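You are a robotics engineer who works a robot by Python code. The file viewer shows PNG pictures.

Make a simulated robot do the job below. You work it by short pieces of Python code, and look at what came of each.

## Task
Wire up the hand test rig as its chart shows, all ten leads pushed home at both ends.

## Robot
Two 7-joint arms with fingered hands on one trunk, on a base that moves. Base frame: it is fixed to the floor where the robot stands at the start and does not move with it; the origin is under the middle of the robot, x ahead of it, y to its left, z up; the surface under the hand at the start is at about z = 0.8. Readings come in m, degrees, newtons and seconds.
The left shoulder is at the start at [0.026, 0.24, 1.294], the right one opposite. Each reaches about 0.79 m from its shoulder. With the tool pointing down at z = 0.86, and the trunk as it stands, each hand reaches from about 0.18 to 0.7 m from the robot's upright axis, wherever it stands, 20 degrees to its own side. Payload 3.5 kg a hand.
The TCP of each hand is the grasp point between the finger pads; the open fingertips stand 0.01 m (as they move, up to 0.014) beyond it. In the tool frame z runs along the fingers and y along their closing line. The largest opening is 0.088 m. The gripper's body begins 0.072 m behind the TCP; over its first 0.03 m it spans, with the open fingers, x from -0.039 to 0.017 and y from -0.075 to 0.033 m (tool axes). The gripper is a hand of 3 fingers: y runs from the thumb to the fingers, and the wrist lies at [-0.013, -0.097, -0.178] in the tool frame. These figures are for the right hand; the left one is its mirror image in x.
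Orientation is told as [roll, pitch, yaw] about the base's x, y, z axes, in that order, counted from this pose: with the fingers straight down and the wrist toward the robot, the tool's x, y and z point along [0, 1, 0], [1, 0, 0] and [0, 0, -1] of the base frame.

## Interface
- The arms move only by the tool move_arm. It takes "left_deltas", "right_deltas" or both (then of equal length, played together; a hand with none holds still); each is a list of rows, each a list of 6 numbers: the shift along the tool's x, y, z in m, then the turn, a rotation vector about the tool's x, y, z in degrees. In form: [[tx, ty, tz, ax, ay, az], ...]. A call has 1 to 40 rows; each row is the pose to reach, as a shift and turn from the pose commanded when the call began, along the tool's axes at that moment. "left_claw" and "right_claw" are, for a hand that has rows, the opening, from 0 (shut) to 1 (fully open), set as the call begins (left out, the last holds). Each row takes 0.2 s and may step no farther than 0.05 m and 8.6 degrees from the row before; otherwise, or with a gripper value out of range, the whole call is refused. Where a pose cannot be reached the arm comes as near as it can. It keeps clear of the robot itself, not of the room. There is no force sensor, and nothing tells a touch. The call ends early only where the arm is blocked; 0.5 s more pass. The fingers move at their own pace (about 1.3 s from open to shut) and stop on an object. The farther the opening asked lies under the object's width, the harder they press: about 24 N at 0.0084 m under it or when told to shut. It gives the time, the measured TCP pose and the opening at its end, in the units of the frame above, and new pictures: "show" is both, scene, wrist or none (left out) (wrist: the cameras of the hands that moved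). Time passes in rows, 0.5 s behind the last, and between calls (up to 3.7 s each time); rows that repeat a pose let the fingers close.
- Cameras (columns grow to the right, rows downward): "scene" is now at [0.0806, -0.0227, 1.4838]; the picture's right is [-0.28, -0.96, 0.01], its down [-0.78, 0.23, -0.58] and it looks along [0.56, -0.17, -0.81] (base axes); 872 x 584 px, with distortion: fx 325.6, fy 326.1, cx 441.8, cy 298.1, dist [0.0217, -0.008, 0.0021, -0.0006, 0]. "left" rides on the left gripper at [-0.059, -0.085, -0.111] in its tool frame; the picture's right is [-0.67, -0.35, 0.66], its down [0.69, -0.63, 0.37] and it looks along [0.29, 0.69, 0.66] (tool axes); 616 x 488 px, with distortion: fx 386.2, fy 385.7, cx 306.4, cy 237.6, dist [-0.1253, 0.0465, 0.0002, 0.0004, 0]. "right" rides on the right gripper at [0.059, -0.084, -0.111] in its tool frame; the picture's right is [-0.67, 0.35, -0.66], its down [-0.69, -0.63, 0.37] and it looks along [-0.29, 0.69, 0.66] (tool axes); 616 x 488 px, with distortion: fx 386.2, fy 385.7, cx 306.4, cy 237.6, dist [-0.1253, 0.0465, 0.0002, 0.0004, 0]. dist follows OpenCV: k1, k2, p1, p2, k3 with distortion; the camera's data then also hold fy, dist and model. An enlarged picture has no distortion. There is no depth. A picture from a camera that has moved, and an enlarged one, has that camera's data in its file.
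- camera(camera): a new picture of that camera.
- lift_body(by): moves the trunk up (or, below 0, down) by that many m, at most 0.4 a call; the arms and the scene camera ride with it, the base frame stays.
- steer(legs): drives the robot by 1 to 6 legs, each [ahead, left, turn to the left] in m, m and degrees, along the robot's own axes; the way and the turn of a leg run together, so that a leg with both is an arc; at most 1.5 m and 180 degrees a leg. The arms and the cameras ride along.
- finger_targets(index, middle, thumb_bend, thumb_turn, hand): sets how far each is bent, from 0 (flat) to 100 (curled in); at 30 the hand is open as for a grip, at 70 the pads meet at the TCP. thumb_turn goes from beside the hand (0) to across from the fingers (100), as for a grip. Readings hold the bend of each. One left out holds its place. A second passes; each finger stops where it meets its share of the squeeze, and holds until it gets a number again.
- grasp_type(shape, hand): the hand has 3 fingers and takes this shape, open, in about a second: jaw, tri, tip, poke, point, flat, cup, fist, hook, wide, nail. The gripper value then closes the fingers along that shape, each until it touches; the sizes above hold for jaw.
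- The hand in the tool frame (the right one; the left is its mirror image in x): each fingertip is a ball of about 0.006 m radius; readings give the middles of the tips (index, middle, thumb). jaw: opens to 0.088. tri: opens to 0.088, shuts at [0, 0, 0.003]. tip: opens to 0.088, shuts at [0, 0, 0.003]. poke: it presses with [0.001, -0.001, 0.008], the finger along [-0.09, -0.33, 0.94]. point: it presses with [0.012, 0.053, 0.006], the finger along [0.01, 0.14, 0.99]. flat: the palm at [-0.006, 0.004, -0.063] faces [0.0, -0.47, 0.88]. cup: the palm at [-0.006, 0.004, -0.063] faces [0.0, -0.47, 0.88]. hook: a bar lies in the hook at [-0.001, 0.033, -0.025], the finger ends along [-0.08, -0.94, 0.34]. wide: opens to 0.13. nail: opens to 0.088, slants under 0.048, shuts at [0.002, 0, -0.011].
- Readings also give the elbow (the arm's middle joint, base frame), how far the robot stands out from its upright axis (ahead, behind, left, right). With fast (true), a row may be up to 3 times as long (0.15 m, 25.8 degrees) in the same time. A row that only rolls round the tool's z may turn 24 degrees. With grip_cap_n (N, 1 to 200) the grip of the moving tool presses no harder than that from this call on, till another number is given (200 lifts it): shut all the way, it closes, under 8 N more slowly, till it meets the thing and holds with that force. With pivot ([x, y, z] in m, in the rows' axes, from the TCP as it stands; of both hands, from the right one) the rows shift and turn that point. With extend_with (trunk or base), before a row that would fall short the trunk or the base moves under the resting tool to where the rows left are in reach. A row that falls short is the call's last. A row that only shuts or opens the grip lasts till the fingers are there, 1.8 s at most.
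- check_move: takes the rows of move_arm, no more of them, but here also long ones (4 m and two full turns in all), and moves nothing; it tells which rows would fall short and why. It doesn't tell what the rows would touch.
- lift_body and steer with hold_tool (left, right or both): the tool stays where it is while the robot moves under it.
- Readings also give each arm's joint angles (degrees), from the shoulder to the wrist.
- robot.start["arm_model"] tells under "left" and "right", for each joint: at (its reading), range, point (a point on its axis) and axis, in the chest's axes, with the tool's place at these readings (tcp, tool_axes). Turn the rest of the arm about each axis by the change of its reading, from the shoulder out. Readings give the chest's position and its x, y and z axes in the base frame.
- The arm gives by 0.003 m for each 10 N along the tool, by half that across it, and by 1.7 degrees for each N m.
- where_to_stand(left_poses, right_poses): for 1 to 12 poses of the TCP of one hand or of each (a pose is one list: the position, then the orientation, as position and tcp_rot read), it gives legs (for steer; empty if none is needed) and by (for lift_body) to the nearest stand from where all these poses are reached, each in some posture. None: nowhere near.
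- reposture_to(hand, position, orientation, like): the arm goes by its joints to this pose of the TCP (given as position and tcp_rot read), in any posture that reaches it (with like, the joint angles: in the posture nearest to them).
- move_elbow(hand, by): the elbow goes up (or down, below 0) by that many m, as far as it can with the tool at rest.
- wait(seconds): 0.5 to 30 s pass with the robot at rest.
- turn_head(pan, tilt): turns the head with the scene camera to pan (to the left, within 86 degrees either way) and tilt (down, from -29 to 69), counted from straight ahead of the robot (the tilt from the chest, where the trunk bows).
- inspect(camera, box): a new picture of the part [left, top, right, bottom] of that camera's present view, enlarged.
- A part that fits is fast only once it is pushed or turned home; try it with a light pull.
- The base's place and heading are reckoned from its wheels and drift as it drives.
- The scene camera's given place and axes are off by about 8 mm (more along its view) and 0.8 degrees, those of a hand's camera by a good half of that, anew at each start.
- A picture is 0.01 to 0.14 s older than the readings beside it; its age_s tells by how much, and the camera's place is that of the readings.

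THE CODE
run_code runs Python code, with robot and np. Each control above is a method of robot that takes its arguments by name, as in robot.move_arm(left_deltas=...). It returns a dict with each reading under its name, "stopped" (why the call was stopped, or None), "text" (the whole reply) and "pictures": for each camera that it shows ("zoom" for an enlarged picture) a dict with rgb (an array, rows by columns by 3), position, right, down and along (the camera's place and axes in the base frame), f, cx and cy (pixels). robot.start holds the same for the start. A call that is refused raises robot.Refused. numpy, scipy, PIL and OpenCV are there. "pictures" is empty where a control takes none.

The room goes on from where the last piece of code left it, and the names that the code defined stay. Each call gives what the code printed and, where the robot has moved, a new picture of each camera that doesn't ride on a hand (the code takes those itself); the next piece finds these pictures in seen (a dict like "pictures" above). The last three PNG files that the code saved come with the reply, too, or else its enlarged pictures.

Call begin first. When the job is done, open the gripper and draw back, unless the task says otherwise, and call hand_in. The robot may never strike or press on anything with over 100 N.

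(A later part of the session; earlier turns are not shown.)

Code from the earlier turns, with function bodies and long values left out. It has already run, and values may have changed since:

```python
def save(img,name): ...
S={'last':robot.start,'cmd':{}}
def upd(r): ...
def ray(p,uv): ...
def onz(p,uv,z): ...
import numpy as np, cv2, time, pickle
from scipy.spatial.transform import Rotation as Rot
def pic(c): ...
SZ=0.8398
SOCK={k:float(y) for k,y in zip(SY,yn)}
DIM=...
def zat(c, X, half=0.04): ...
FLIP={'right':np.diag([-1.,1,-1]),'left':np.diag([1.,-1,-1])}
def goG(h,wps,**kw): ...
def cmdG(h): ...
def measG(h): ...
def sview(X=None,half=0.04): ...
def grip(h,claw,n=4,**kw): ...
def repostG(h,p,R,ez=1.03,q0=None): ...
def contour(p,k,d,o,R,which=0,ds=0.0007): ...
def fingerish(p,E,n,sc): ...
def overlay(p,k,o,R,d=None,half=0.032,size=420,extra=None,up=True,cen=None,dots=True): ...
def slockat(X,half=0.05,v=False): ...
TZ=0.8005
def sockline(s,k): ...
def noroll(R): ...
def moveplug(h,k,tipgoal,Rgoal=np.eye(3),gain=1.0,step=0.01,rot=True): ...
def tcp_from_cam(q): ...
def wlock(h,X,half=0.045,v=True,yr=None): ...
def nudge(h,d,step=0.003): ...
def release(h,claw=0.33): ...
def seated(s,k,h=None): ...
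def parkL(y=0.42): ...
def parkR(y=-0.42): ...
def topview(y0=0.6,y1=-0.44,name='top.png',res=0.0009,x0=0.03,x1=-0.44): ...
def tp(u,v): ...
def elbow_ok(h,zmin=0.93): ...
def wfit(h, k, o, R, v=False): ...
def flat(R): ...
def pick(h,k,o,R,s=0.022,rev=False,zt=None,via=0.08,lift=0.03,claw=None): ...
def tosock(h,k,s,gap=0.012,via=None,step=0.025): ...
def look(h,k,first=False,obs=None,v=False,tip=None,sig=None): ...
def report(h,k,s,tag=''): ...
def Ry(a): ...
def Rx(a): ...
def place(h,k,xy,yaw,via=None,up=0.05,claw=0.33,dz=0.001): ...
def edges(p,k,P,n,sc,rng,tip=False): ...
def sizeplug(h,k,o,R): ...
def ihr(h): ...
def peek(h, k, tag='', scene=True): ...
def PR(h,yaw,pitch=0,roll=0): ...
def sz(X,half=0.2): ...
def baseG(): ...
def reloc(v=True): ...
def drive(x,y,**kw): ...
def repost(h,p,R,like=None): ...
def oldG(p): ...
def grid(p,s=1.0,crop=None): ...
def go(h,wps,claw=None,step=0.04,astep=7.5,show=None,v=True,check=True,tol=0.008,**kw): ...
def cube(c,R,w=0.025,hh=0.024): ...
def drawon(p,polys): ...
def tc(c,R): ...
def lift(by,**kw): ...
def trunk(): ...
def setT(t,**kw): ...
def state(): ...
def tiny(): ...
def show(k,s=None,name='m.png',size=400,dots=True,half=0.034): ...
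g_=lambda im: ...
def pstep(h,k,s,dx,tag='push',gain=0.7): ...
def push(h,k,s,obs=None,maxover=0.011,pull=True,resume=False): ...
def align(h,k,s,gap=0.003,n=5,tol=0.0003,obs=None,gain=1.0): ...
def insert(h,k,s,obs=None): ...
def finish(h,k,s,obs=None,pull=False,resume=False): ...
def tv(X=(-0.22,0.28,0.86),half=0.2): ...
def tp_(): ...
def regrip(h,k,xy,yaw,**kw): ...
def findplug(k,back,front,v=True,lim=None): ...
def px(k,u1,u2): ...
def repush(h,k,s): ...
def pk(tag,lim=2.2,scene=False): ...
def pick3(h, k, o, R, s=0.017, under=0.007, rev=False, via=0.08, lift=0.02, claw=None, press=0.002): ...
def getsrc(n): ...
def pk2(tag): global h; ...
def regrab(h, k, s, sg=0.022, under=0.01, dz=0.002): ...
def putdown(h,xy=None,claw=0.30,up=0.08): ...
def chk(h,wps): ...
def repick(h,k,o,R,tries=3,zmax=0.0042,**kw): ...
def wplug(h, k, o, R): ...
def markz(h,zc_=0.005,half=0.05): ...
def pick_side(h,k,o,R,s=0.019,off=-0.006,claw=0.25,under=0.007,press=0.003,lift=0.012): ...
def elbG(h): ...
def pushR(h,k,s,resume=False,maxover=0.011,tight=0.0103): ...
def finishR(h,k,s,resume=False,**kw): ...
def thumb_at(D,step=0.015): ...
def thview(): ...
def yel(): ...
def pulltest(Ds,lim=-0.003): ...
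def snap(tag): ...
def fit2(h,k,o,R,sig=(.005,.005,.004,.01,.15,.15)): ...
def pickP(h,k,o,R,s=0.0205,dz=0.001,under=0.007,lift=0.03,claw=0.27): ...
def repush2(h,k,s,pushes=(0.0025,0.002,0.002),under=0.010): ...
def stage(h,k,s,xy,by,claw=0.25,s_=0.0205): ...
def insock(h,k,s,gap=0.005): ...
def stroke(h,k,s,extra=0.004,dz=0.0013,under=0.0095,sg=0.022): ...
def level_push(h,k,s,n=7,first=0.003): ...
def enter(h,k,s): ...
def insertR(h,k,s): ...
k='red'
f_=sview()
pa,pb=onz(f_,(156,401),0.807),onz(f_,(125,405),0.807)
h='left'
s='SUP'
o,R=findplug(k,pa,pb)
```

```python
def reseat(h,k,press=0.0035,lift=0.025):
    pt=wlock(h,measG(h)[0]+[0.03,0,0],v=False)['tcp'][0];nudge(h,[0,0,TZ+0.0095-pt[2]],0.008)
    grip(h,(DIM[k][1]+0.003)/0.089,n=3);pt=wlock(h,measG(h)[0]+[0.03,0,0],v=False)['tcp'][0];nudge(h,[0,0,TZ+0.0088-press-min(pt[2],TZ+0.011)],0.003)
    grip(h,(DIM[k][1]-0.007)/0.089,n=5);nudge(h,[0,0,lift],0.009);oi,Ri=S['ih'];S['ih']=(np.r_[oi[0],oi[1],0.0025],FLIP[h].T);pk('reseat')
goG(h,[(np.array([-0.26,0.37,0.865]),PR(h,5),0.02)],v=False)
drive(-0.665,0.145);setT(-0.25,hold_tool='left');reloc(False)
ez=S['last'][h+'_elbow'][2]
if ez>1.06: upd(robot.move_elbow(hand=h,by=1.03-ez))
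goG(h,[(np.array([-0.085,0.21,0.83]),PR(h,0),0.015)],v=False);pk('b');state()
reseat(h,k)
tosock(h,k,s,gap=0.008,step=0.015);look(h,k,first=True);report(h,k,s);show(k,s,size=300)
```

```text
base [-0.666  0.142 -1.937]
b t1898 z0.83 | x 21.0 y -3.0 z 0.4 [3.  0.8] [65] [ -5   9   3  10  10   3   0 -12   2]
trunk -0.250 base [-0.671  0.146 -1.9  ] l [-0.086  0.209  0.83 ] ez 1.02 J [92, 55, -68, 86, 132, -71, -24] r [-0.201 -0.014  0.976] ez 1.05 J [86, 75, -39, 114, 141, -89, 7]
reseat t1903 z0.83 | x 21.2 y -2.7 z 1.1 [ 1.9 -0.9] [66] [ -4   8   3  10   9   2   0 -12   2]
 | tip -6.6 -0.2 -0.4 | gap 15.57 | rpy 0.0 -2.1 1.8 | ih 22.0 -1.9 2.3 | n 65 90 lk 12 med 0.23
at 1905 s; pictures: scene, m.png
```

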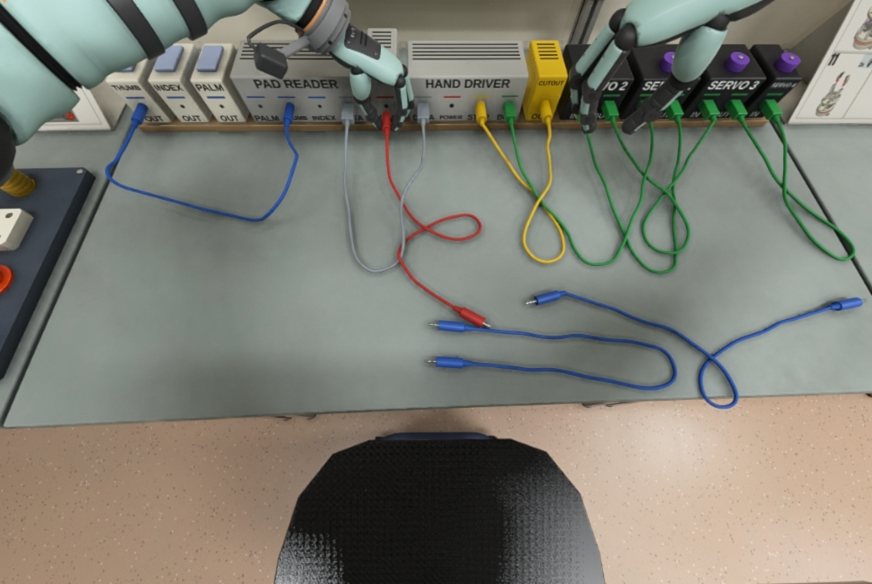

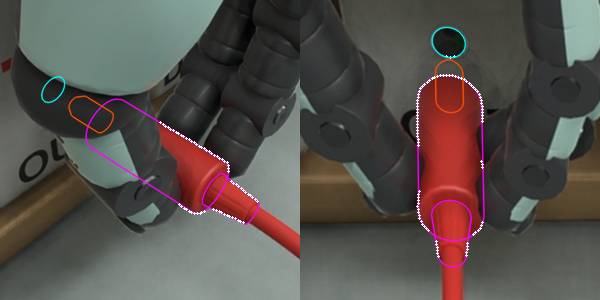

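```python
insertR(h,k,s)
```

```text
al1 | tip -3.8 0.2 -0.2 | gap 12.83 | rpy 0.0 -0.5 0.3 | ih 22.0 -1.8 2.5 | n 65 94 lk 9 med 0.20
t1.2 ov1.8 ih21.6/1.9 p-1.9 y0.9 | t1.9 ov3.3 ih20.9/2.0 p-2.0 y0.1 | t2.3 ov5.1 ih20.4/2.5 p-1.5 y-0.2
NOT IN
at 1908 s; pictures: scene, m.png
```

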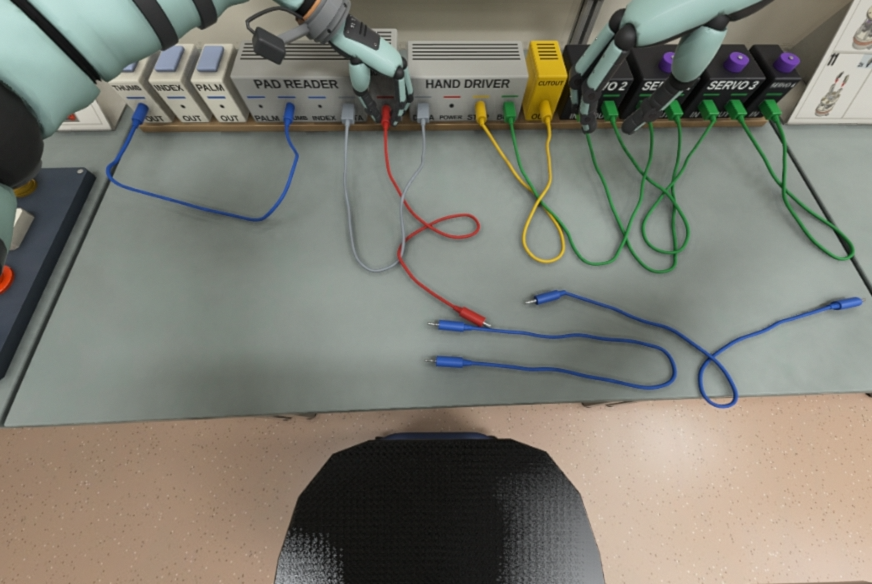

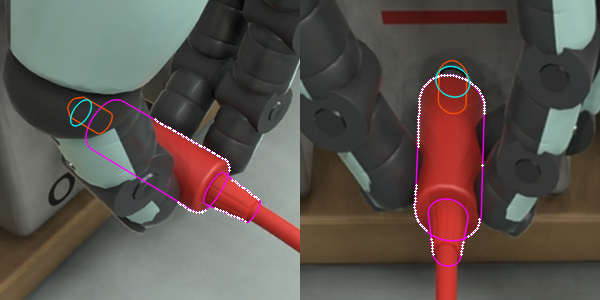

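```python
look(h,k,tip=());report(h,k,s)
X=np.array([-0.003,SOCK[s],SZ]);a1=zat(h,X,0.02)['rgb'];a2=sview(X,0.02)['rgb'];a3=zat('right',X,0.02)['rgb']
save(np.hstack([a1,cv2.resize(a2,(729,488))[:,120:610],a3]),'m.png')
```

```text
| tip 2.4 -0.1 1.0 | gap 6.61 | rpy 0.0 -1.5 -0.3 | ih 20.4 -1.5 2.5 | n 68 87 lk 14 med 0.18
at 1908 s; pictures: m.png
```

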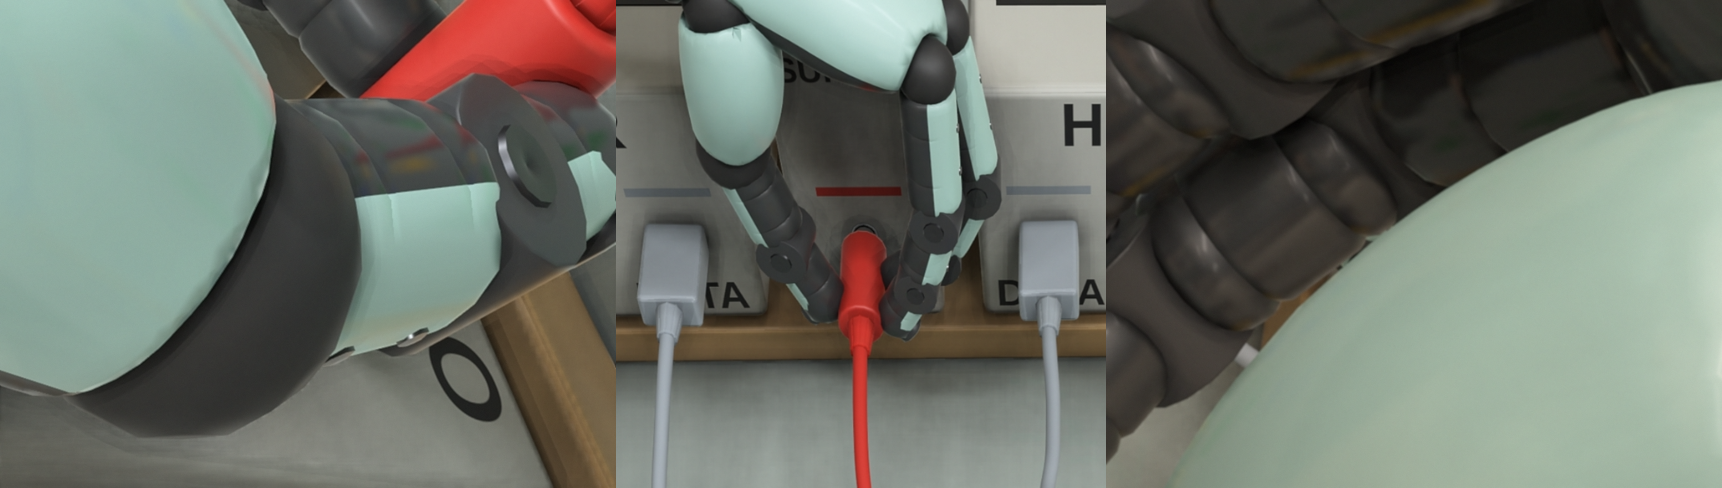

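```python
def lp(h,k,s,dx,up=None):
    o,R=S['plug'];a=Rot.from_matrix(R).as_euler('xyz',degrees=True)
    lat=np.array([0,np.clip(a[2]*0.0004,-0.0009,0.0009),np.clip(-a[1]*0.0004,-0.0009,0.0009) if up is None else up])
    nudge(h,lat+[dx,0,0]);look(h,k,tip=());report(h,k,s);return -S['plug'][0][0]
g_=lp(h,k,s,0.0);g_=lp(h,k,s,0.0015)
if g_>0.005 and S['ih'][0][2]<0.003: g_=lp(h,k,s,0.0015)
show(k,s,size=300)
```

```text
| tip 2.4 -0.1 1.1 | gap 6.62 | rpy 0.0 -1.6 -0.2 | ih 20.4 -1.5 2.5 | n 68 87 lk 15 med 0.17
 | tip 3.5 -0.1 0.9 | gap 5.50 | rpy 0.0 -1.2 0.3 | ih 19.9 -1.5 2.8 | n 69 88 lk 23 med 0.19
 | tip 3.8 -0.1 1.0 | gap 5.18 | rpy 0.0 -0.7 1.2 | ih 18.5 -2.0 3.0 | n 70 85 lk 31 med 0.17
at 1909 s; pictures: scene, m.png
```

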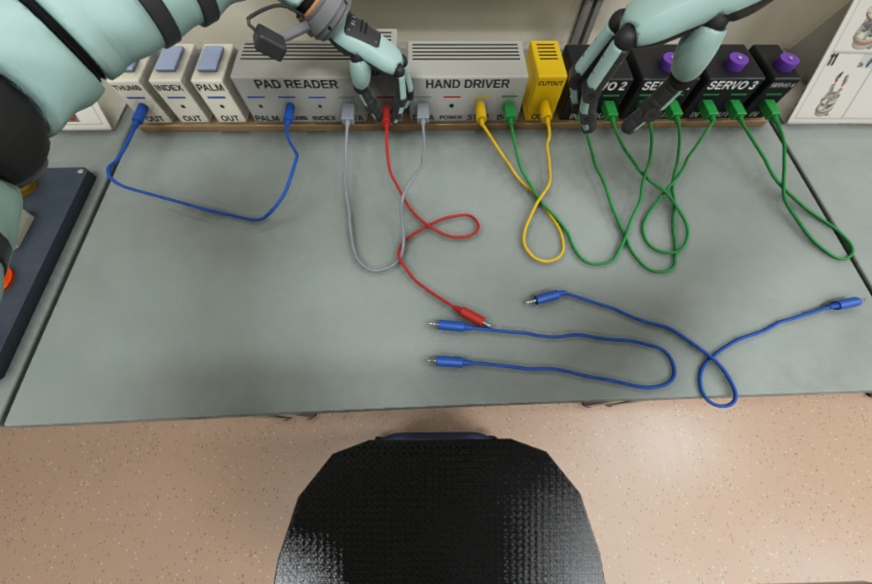

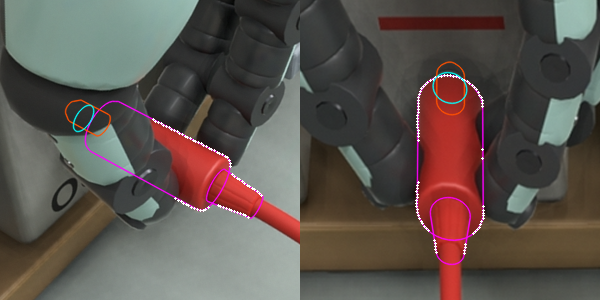

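```python
nudge(h,[-0.002,0,0])
goG('right',[(np.array([-0.12,-0.06,0.99]),PR('right',-15)),(np.array([0.0,-0.06,0.96]),PR('right',-20,0,-15))],v=False)
p1=pic('right');a3=zat('right',np.array([-0.01,SOCK[s],0.875]),0.06)['rgb'];save(np.hstack([p1['rgb'],a3]),'m.png');state()
```

```text
trunk -0.250 base [-0.671  0.146 -2.   ] l [-0.024  0.202  0.843] ez 1.02 J [96, 44, -67, 63, 139, -81, -32] r [-0.001 -0.06   0.96 ] ez 1.07 J [106, 46, -54, 49, 134, -114, -6]
at 1912 s; pictures: scene, m.png
```

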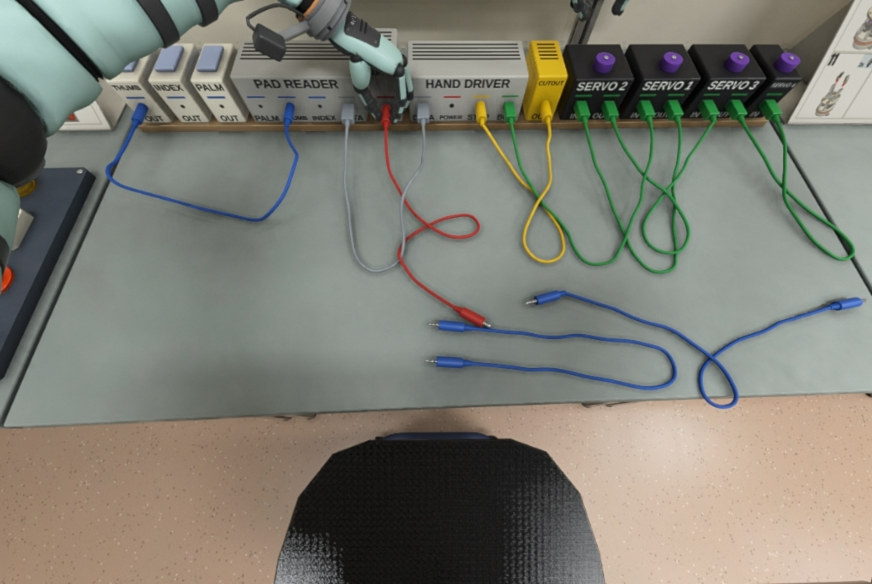

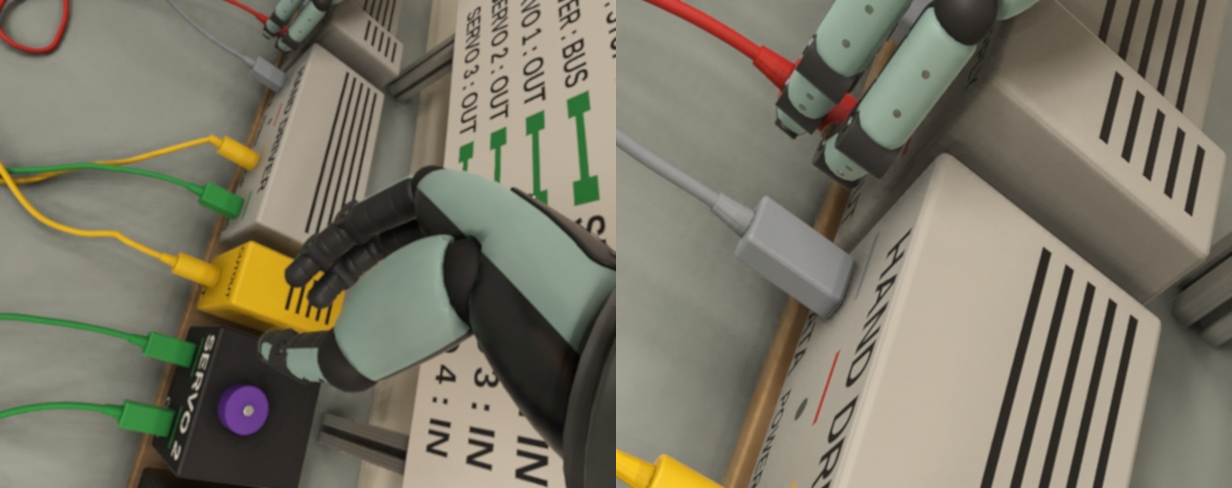

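```python
goG('right',[(np.array([-0.12,-0.08,1.0]),PR('right',-15)),(np.array([-0.2,-0.13,1.0]),PR('right',-10))],v=False)
def regrab(h,k,s,sg=0.022,under=0.010,dz=0.002,tilt=None):
    o,R=S['plug'];grip(h,(DIM[k][1]+0.005)/0.089,n=3);X=np.array([o[0],SOCK[s],SZ]);g=X+[-sg,0,dz]
    if tilt is not None: goG(h,[(cmdG(h)[0]+[-0.002,0,0],PR(h,0,tilt),0.005)],v=False)
    for i in range(2):
        pt,Rtm=wlock(h,X,v=False)['tcp']
        if np.linalg.norm(g-pt)>0.0008: nudge(h,g-pt,0.005)
    pt,Rtm=wlock(h,X,v=False)['tcp'];S['ih']=(Rtm.T@(X-pt),Rtm.T)
    grip(h,max(0,(DIM[k][1]-under)/0.089),n=6);look(h,k,tip=());report(h,k,s,'regrab');S['p0']=(S['plug'][0][0],cmdG(h)[0][0])
look(h,k,tip=());report(h,k,s)
regrab(h,k,s,sg=0.0225,under=0.0095,dz=0.0015,tilt=6);show(k,s,size=300)
```

```text
| tip 4.1 -0.1 1.1 | gap 4.89 | rpy 0.0 -0.6 0.3 | ih 19.1 -2.0 3.5 | n 74 83 lk 31 med 0.22
regrab | tip 4.1 -0.1 1.0 | gap 4.87 | rpy 0.0 -1.0 0.9 | ih 22.9 0.3 3.6 | n 62 84 lk 23 med 0.18
at 1918 s; pictures: scene, m.png
```

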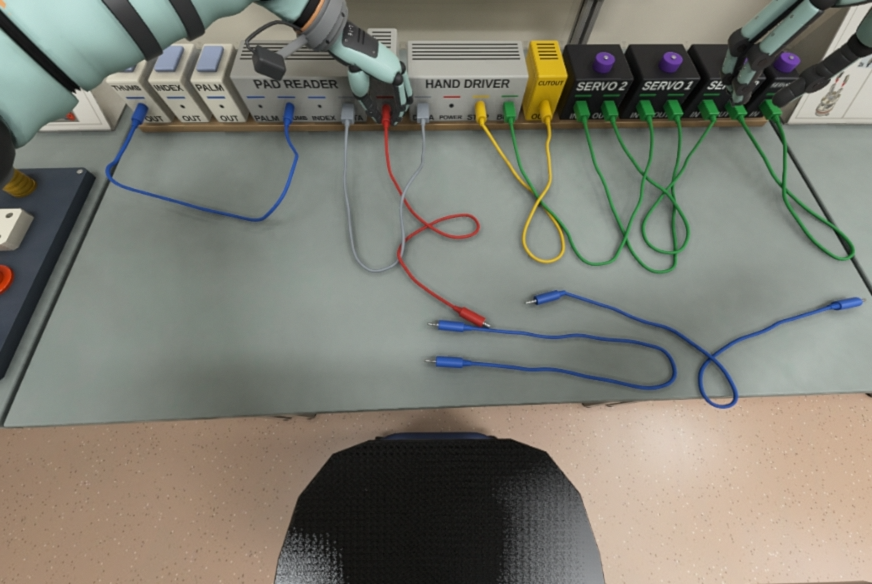

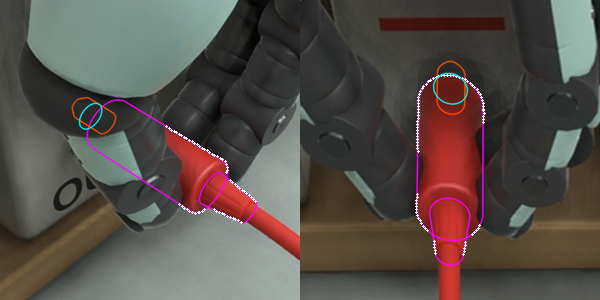

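```python
level_push(h,k,s,n=8)
```

```text
g4.9 ih22.9/3.6 p-1.0 y0.9 | g4.8 ih21.0/3.7 p-1.3 y0.9 | g4.2 ih20.5/3.5 p-1.4 y0.6 | g0.2 ih20.7/4.2 p0.5 y-0.5 | g0.0 ih20.5/4.6 p0.6 y0.2
seated SUP gap -0.86 dy dz [-0.09  0.16] rpy [ 0.  -0.2 -0.7] [129]
at 1925 s; pictures: scene, m.png
```

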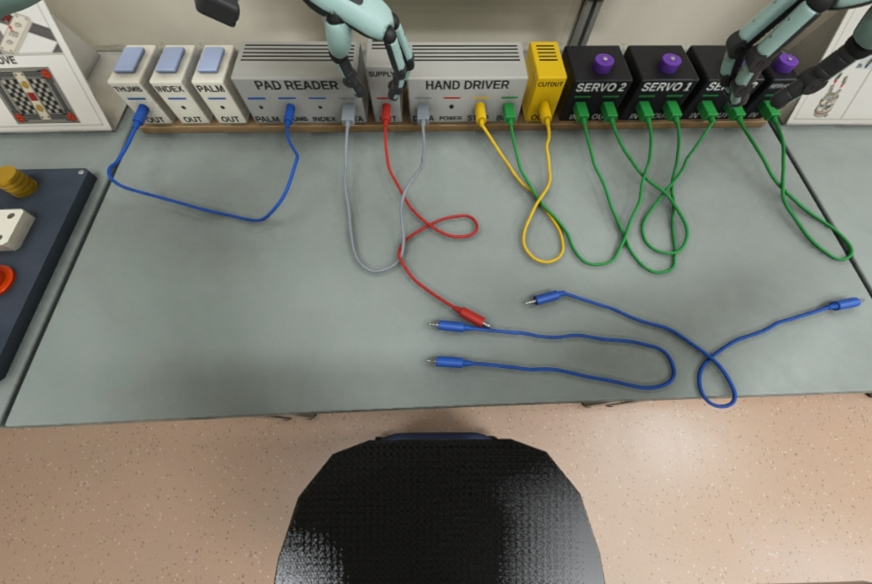

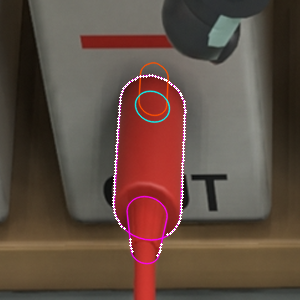

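```python
f_=sview();pa,pb=onz(f_,(463,311),0.807),onz(f_,(484,322),0.807)
goG('left',[(np.array([-0.13,0.25,0.98]),PR('left',5,5)),(np.array([-0.2,0.42,1.0]),PR('left',25))],v=False)
setT(-0.14);drive(-0.74,0.28);reloc(False)
h='right';o,R=findplug(k,pa,pb,lim=0.8)
def tailpinch(h,k,o,R,path,claw=0.19,shut=0.055):
    R=flat(R);Rt=R@FLIP[h];g=o-R[:,0]*0.033;g[2]=TZ+0.0095
    goG(h,[(g+[0,0,0.10],Rt),(g+[0,0,0.025],Rt,0.02)],claw=claw,v=False);elbow_ok(h)
    o1,R1,pt,_=wfit(h,k,o,R);g1=o1-R[:,0]*0.033;g1[2]=g[2]+o1[2]-o[2];print(S['fitq']['n'],np.round((g1-pt)*1000,1));nudge(h,np.r_[(g1-pt)[:2],0]);nudge(h,[0,0,(g1-pt)[2]],0.006)
    grip(h,shut,n=5);i1,_=markz(h);z=cmdG(h)[0][2]+0.002
    goG(h,[(np.array([x,y,z]),PR(h,yw),0.01) for x,y,yw in path],v=False);i2,_=markz(h)
    grip(h,0.25,n=3);nudge(h,[0,0,0.05],0.012);save(np.hstack([i1,i2])[::2,::2],'m.png')
tailpinch(h,k,o,R,[(-0.262,0.118,-115),(-0.255,0.155,-95)]);state()
```

```text
base [-0.737  0.29  -1.9  ]
find red [-0.3271  0.0824  0.8068] yaw -124 pitch 3.6  {0: 352} [140] med 0.21
[68] [  1.3   3.1 -25.5]
trunk -0.141 base [-0.734  0.288 -1.969] l [-0.264  0.559  1.109] ez 1.21 J [70, 91, -40, 104, 147, -87, -4] r [-0.256  0.153  0.862] ez 1.09 J [73, 52, -77, 119, 65, -97, 122]
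at 1946 s; pictures: scene, m.png
```

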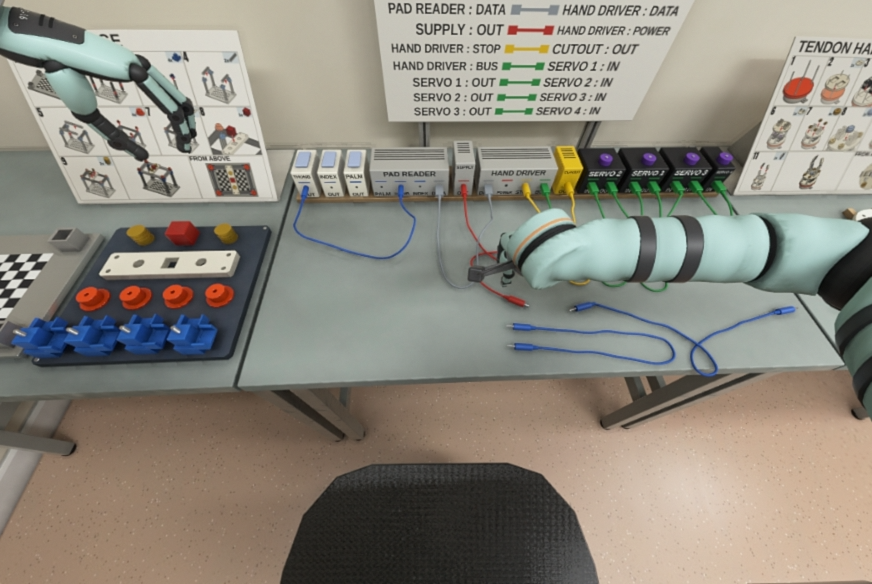

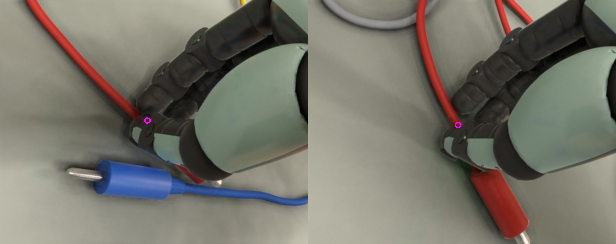

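```python
o,R=px(k,(507,298),(523,304))
if repick(h,k,o,R,s=0.0205,claw=0.25,lift=0.02,press=0.0035):
    goG(h,[(np.array([-0.25,0.11,0.86]),PR(h,-70),0.02),(np.array([-0.20,0.10,0.865]),PR(h,-10),0.02)],v=False);pk('a')
state();tiny()
```

```text
find red [-0.2878  0.109   0.8068] yaw -119 pitch 2.4  {0: 349} [138] med 0.19
pick n 88 wrist-scene [1.3 1.7 0.7] move [  1.5   1.5 -15.8]
pick n 84 wrist-scene [1.7 0.1 0.5] move [ 0.8 -0.2 -7.2]
grip z 0.8090 w 0.0066 0.0062 [[4.4, 7.5, 3.0], [-9.6, 7.6, 4.5], [-0.7, -13.3, 3.1]]
up t1952 z0.83 | x -21.3 y -4.0 z 1.4 [4.4 3.4] [61] [  4   8   3 -10   8   4  -1 -13   3]
a t1956 z0.87 | x -22.3 y -3.3 z 2.8 [1.7 2.1] [44] [  4   8   3  -9   8   3  -1 -13   3]
trunk -0.141 base [-0.734  0.288 -1.969] l [-0.265  0.558  1.11 ] ez 1.21 J [70, 91, -40, 104, 146, -86, -4] r [-0.201  0.099  0.865] ez 1.12 J [74, 59, -75, 84, 132, -59, -40]
at 1956 s; pictures: scene
```

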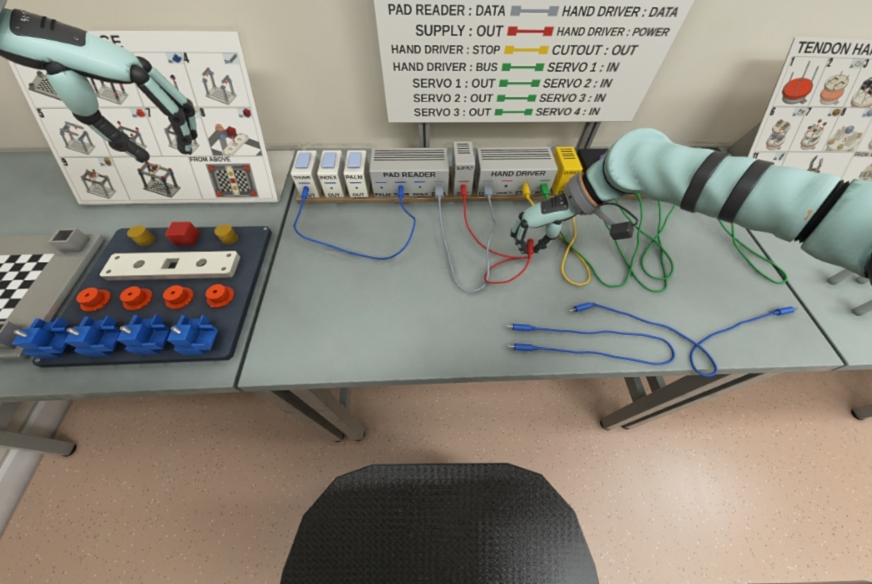

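```python
s='D_POW'
goG(h,[(np.array([-0.12,0.103,0.85]),PR(h,0),0.02)],v=False)
drive(-0.665,0.16,hold_tool='right');setT(-0.25,hold_tool='right');reloc(False)
ez=S['last'][h+'_elbow'][2]
if ez>1.06: upd(robot.move_elbow(hand=h,by=1.03-ez))
goG(h,[(np.array([-0.075,0.105,0.83]),PR(h,0),0.015)],v=False);pk('b');state()
reseat(h,k)
tosock(h,k,s,gap=0.008,step=0.015);look(h,k,first=True);report(h,k,s);show(k,s,size=300)
```

```text
base [-0.669  0.152 -1.969]
b t1966 z0.83 | x -22.2 y -3.7 z 2.5 [2.5 3.1] [61] [  4   8   3  -9   8   3  -1 -13   3]
trunk -0.250 base [-0.671  0.155 -2.017] l [-0.197  0.431  0.999] ez 1.08 J [57, 99, -14, 112, 151, -88, 0] r [-0.074  0.104  0.829] ez 1.02 J [95, 45, -70, 76, 134, -73, -28]
reseat t1974 z0.83 | x -15.3 y -1.5 z 1.6 [ 1.5 -0.6] [78] [  4  10   3  -8  10   3   0 -11   3]
 | tip -6.9 -2.9 0.1 | gap 15.88 | rpy -0.0 -1.6 -1.9 | ih -15.8 -1.6 2.3 | n 78 94 lk 34 med 0.19
at 1975 s; pictures: scene, m.png
```

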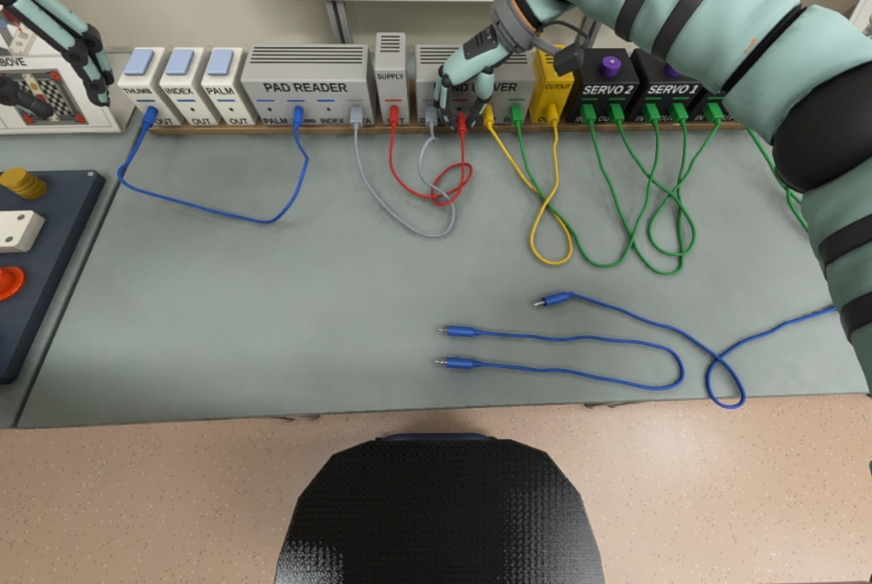

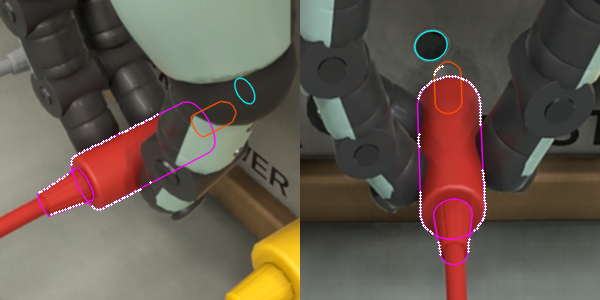

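```python
enter(h,k,s)
for i in range(3):
    if S['plug'][0][0]+DIM[k][3]>0.0035 or S['plug'][0][0]+DIM[k][3]<0.0015 or S['ih'][0][2]>0.0038 or abs(S['ih'][0][0])<0.012: break
    lp(h,k,s,0.0015)
show(k,s,size=300)
```

```text
al1 | tip -3.0 0.0 0.4 | gap 12.03 | rpy 0.0 -1.7 -0.3 | ih -15.7 -1.6 2.0 | n 80 103 lk 55 med 0.25
t1.3 ov1.7 ih14.9/1.7 p-4.0 y0.6 | t2.3 ov2.9 ih14.3/2.5 p-1.0 y0.3 | t3.5 ov3.9 ih13.3/2.2 p-2.3 y-2.0 | t4.1 ov5.5 ih12.8/2.2 p-2.3 y-2.8
at 1980 s; pictures: scene, m.png
```

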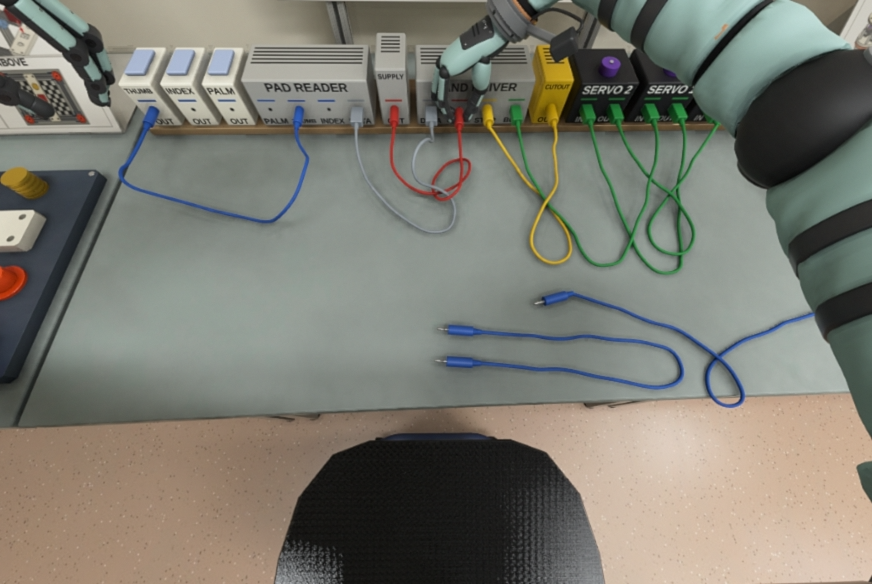

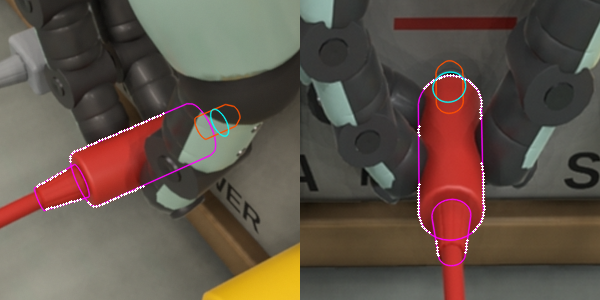

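```python
nudge(h,[-0.0015,0,0]);regrab(h,k,s,sg=0.0225,under=0.0095,dz=0.002,tilt=2);level_push(h,k,s,n=8)
```

```text
regrab | tip 4.2 -0.1 1.1 | gap 4.83 | rpy 0.0 -3.2 -0.8 | ih -22.8 0.5 1.6 | n 56 90 lk 49 med 0.18
g4.8 ih22.8/1.5 p-3.2 y-0.8 | g4.9 ih23.1/1.8 p-2.8 y0.7 | g4.7 ih21.8/3.0 p0.2 y-1.1 | g4.6 ih20.8/3.0 p-0.1 y-1.6 | g4.0 ih18.1/4.2 p-0.8 y0.5 | g2.8 ih17.2/4.3 p-0.5 y-0.2 | g1.5 ih17.2/4.2 p-1.0 y0.6 | g0.0 ih16.8/4.3 p-0.9 y-0.0 | g-0.1 ih15.6/4.4 p-0.6 y-0.1
seated D_POW gap -0.80 dy dz [-0.17  0.19] rpy [-0.  -0.6  0.2] [129]
at 1994 s; pictures: scene, m.png
```

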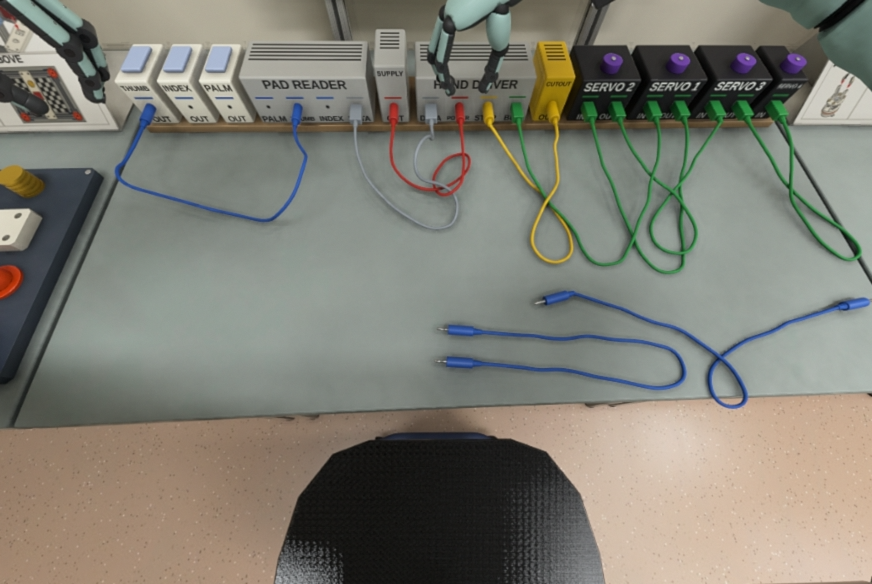

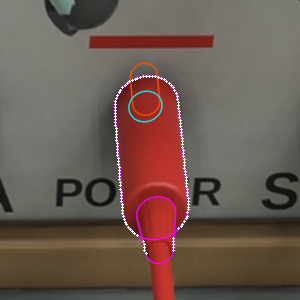

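```python
f_=sview();pa,pb=onz(f_,(471,331),0.806),onz(f_,(449,330),0.806)
goG('right',[(np.array([-0.13,0.06,0.98]),PR('right',0,5)),(np.array([-0.21,-0.14,1.0]),PR('right',-10))],v=False)
drive(-0.76,0.10);setT(-0.12);drive(-0.77,-0.02);reloc(False)
h='left';k='blue';s='R_INDEX';o,R=findplug(k,pa,pb)
goG(h,[(np.array([-0.32,0.14,0.94]),PR(h,80))],v=False)
if repick(h,k,o,R,s=0.0205,claw=0.24,lift=0.015,press=0.0035):
    goG(h,[(np.array([-0.31,0.19,0.835]),PR(h,70),0.02),(np.array([-0.27,0.25,0.84]),PR(h,30),0.02)],v=False);pk('a')
state();tiny()
```

```text
base [-0.756  0.097 -1.617]
base [-0.772 -0.021 -2.017]
find blue [-0.3325  0.1383  0.8063] yaw 83 pitch 0.1  {0: 279} [136] med 0.34
pick n 89 wrist-scene [ 1.7 -2.  -0.4] move [ -0.1  -2.  -14.2]
pick n 83 wrist-scene [ 0.8 -0.4 -0.4] move [-0.6  0.  -7.4]
grip z 0.8099 w 0.0094 0.0074 [[-5.0, 9.8, 4.2], [8.5, 8.9, 2.4], [0.2, -9.8, 2.0]]
up t2013 z0.82 | x 21.4 y -0.2 z 3.3 [-0.5  1.9] [60] [ -5  10   4   8   9   2   0 -10   2]
a t2017 z0.84 | x 21.2 y -0.7 z 3.2 [0.1 2.1] [61] [ -7  10   3   9  10   2   0 -10   2]
trunk -0.122 base [-0.769 -0.018 -2.091] l [-0.27   0.25   0.842] ez 1.13 J [54, 75, -67, 96, 116, -43, -28] r [-0.312 -0.316  1.127] ez 1.21 J [71, 81, -39, 93, 156, -103, -15]
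at 2018 s; pictures: scene
```

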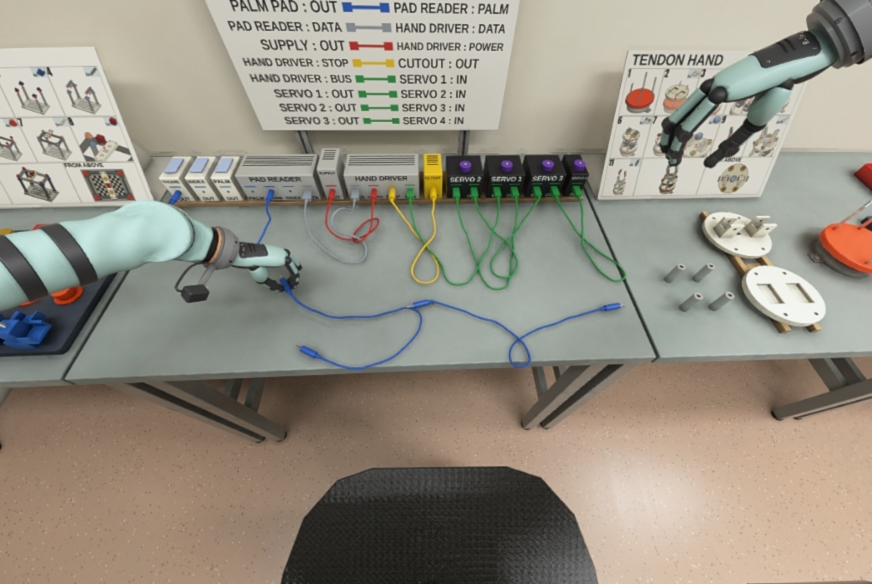

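```python
def approach(h,k,s,spot,by,bx=-0.665,over=None):
    goG(h,[(np.r_[spot,0.835],PR(h,0),0.02)],v=False)
    drive(bx,by,hold_tool=h);setT(-0.25,hold_tool=h);reloc(False)
    ez=S['last'][h+'_elbow'][2]
    if ez>1.06: upd(robot.move_elbow(hand=h,by=1.03-ez))
    goG(h,[(np.r_[spot,0.825],PR(h,0),0.015)],v=False);pk('b');state()
    reseat(h,k)
    if over: goG(h,[(np.array(w),PR(h,0),0.02) for w in over],v=False)
    tosock(h,k,s,gap=0.008,step=0.015);look(h,k,first=True);report(h,k,s);show(k,s,size=300)
approach(h,k,s,[-0.16,0.262],0.235,over=[(-0.12,0.275,0.86),(-0.07,0.297,0.858)])
```

```text
base [-0.668  0.249 -1.491]
b t2031 z0.82 | x 20.5 y -0.3 z 2.9 [1.  3.9] [3] [-5  8  3  9  8  3  0 -9  2]
Traceback (most recent call last):
  File "code237", line 10, in <module>
    approach(h,k,s,[-0.16,0.262],0.235,over=[(-0.12,0.275,0.86),(-0.07,0.297,0.858)])
    ~~~~~~~~^^^^^^^^^^^^^^^^^^^^^^^^^^^^^^^^^^^^^^^^^^^^^^^^^^^^^^^^^^^^^^^^^^^^^^^^^
  File "code237", line 6, in approach
    goG(h,[(np.r_[spot,0.825],PR(h,0),0.015)],v=False);pk('b');state()
                                                       ~~^^^^^
  File "code112", line 6, in pk
    if S['fitq']['n'][0]<20: show(k,size=300);raise Short('lost')
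                                              ^^^^^^^^^^^^^^^^^^^
Short: lost
at 2031 s; pictures: scene, m.png
```

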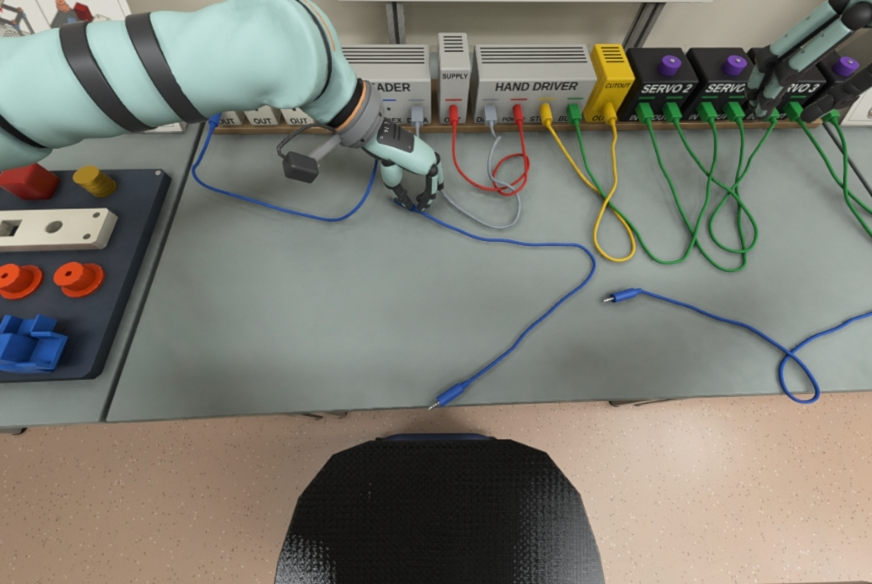

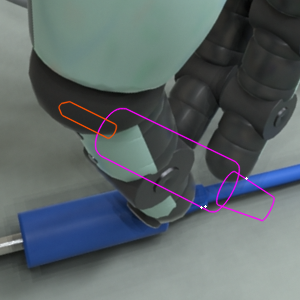

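```python
f_=sview();pa,pb=onz(f_,(461,388),0.806),onz(f_,(440,401),0.806);print(pa,pb)
grip(h,0.25,n=2);nudge(h,[0,0,0.06],0.015);goG(h,[(np.array([-0.2,0.40,0.98]),PR(h,30))],v=False)
drive(-0.80,0.12);setT(-0.11);drive(-0.82,-0.05);reloc(False)
o,R=findplug(k,pa,pb,lim=0.7);Rt=flat(R)@FLIP[h];g=o-R[:,0]*0.02
chk(h,[(np.array([-0.38,0.25,0.98]),PR(h,90)),(g+[0,0,0.06],Rt),(g,Rt)]);state();show(k,size=300)
```

```text
[-0.4032  0.213   0.806 ] [-0.4161  0.2372  0.806 ]
base [-0.803  0.122 -2.009]
base [-0.82  -0.053 -1.909]
find blue [-0.4162  0.241   0.8063] yaw 123 pitch 2.5  {0: 285} [162] med 0.45
15 every row is in reach
left fingertips at the last pose, as now bent (base frame): [[0.388, 0.129, 0.802], [0.383, 0.142, 0.802], [0.354, 0.123, 0.803]]
trunk -0.109 base [-0.816 -0.05  -1.96 ] l [-0.348  0.105  1.118] ez 1.23 J [80, 77, -52, 113, 125, -76, 19] r [-0.358 -0.351  1.135] ez 1.20 J [66, 77, -33, 92, 154, -107, -12]
at 2042 s; pictures: scene, m.png
```

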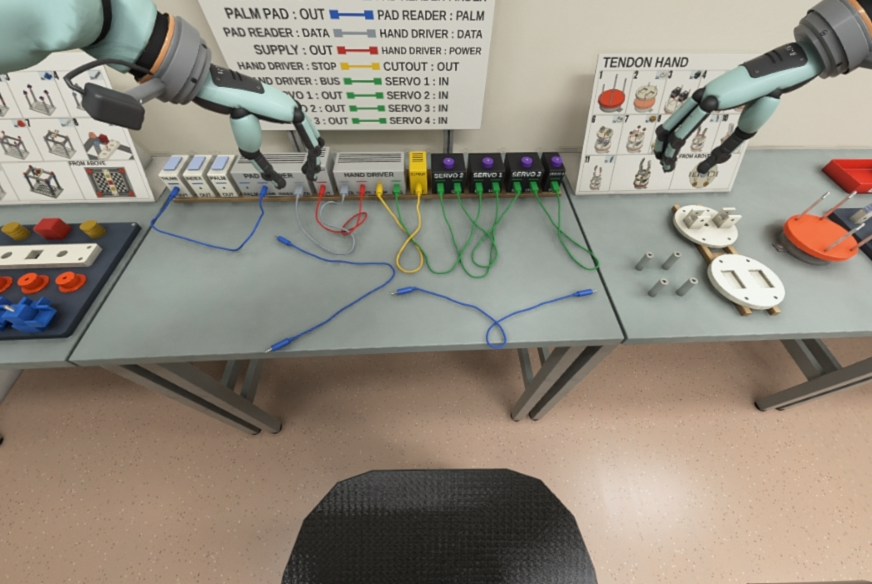

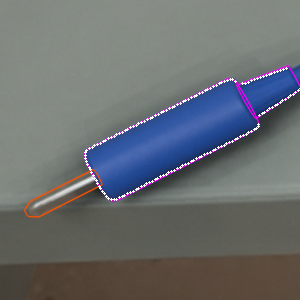

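```python
f_=sview();b0=onz(f_,(577,191),TZ);O_,D_=ray(f_,(599,54))[:2];t0=O_+D_*(b0[1]-O_[1])/D_[1];print('right board',np.round(b0,3),np.round(t0,3),'left board corner',np.round(onz(f_,(151,200),TZ),3))
goG(h,[(np.array([-0.38,0.25,0.98]),PR(h,90))],v=False)
pick(h,k,o,R,s=0.0205,tilt=0,under=0.007,press=0.003,lift=0.008,claw=0.24,via=0.06)
goG(h,[(np.array([-0.36,0.26,0.822]),PR(h,100),0.015),(np.array([-0.29,0.34,0.83]),PR(h,50),0.02)],v=False);pk('a');state()
tiny()
```

```text
right board [ 0.017 -0.454  0.8  ] [ 0.173 -0.454  1.054] left board corner [0.008 0.634 0.8  ]
pick n 90 wrist-scene [ 1.1 -1.1 -0.4] move [  0.5  -3.4 -15.2]
pick n 84 wrist-scene [ 1.3 -1.2 -0.2] move [-0.4  1.8 -6.1]
grip z 0.8084 w 0.0101 0.009 [[-4.6, 7.6, 2.7], [9.6, 8.9, 2.1], [-1.3, -10.7, 1.6]]
a t2055 z0.83 | x 20.4 y -1.5 z 3.6 [-1.6 -3.4] [69] [ -5   7   2   9   9   2   1 -11   2]
trunk -0.109 base [-0.816 -0.05  -1.96 ] l [-0.288  0.342  0.831] ez 1.16 J [57, 79, -80, 80, 136, -32, -43] r [-0.358 -0.348  1.136] ez 1.20 J [66, 77, -33, 92, 154, -107, -12]
at 2055 s; pictures: scene
```

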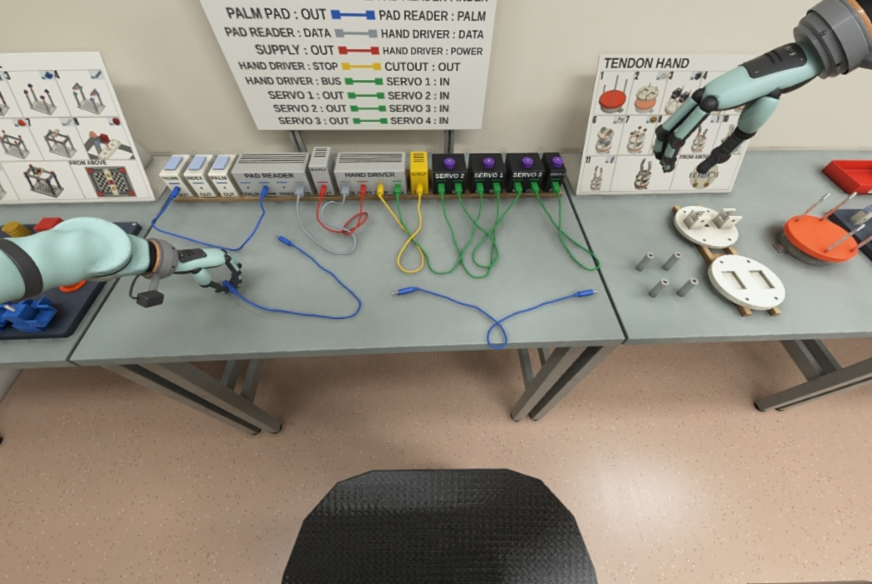

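```python
s='I_OUT'
pc,Rc=cmdG(h);goG(h,[(np.r_[-0.27,0.40,0.822],PR(h,35),0.02),(np.r_[-0.27,0.40,TZ+0.0115],PR(h,35),0.006)],v=False)
drive(-0.75,0.25,hold_tool=h);drive(-0.672,0.43,hold_tool=h);setT(-0.25,hold_tool=h);reloc(False)
ez=S['last'][h+'_elbow'][2]
if ez>1.06: upd(robot.move_elbow(hand=h,by=1.03-ez))
state();pk('r');tiny()
```

```text
base [-0.745  0.261 -2.06 ]
base [-0.669  0.429 -2.06 ]
trunk -0.250 base [-0.673  0.42  -2.416] l [-0.265  0.395  0.813] ez 1.06 J [104, 52, -86, 134, 69, -67, 84] r [-0.216  0.115  0.993] ez 1.06 J [66, 91, -22, 105, 160, -102, -10]
r t2074 z0.81 | x 20.2 y -2.4 z 5.8 [-2.1 -0.6] [48] [ -5   6   2   9   7   2   1 -10   1]
at 2074 s; pictures: scene
```

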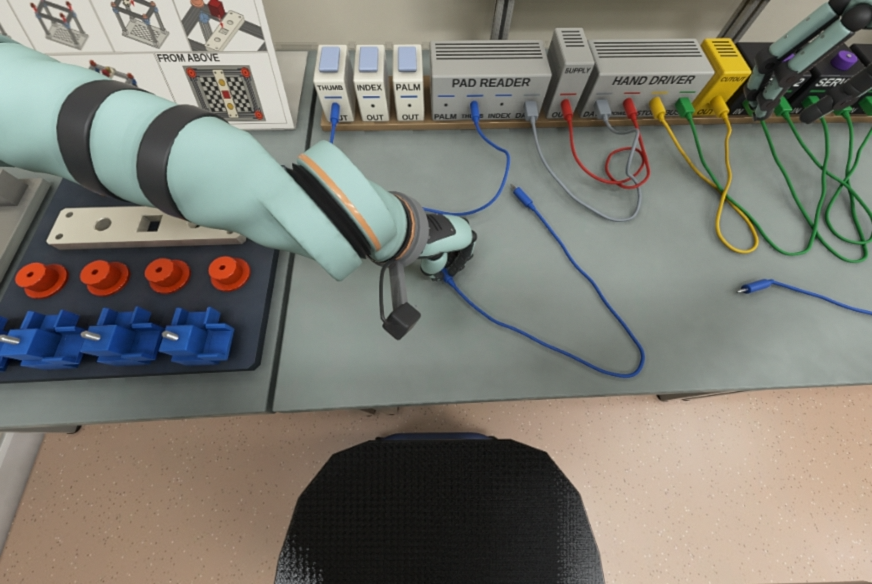

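```python
def reseat0(h,k,press=0.0035,lift=0.025):
    nudge(h,[0,0,TZ+0.0095-measG(h)[0][2]],0.008);grip(h,(DIM[k][1]+0.003)/0.089,n=3);nudge(h,[0,0,TZ+0.0088-press-min(measG(h)[0][2],TZ+0.011)],0.003)
    grip(h,(DIM[k][1]-0.007)/0.089,n=5);nudge(h,[0,0,lift],0.009);oi,Ri=S['ih'];S['ih']=(np.r_[oi[0],oi[1],0.0025],FLIP[h].T);pk('reseat')
reseat0(h,k)
goG(h,[(np.array([-0.20,0.46,0.855]),PR(h,20),0.025),(np.array([-0.075,0.483,0.85]),PR(h,3),0.025)],v=False);pk('c')
reseat(h,k)
tosock(h,k,s,gap=0.008,step=0.015);look(h,k,first=True);report(h,k,s);show(k,s,size=300);state()
```

```text
reseat t2080 z0.83 | x 21.6 y -0.3 z 3.0 [-1.1  0.6] [64] [ -4   9   3  11   9   3   1 -11   2]
c t2083 z0.85 | x 21.7 y -1.0 z 3.8 [-2.6 -2.2] [64] [ -5   8   3   9  10   3   2 -10   2]
reseat t2089 z0.83 | x 21.3 y -0.3 z 2.3 [ 1.8 -0.4] [63] [ -5   9   3   9  10   2  -1 -10   1]
 | tip -8.5 0.2 -4.8 | gap 22.48 | rpy 0.0 3.0 -2.2 | ih 21.3 0.6 3.7 | n 62 81 lk 20 med 0.20
trunk -0.250 base [-0.673  0.42  -2.416] l [-0.043  0.492  0.84 ] ez 1.03 J [97, 52, -73, 74, 139, -72, -33] r [-0.218  0.116  0.992] ez 1.06 J [66, 91, -21, 105, 160, -102, -10]
at 2090 s; pictures: scene, m.png
```

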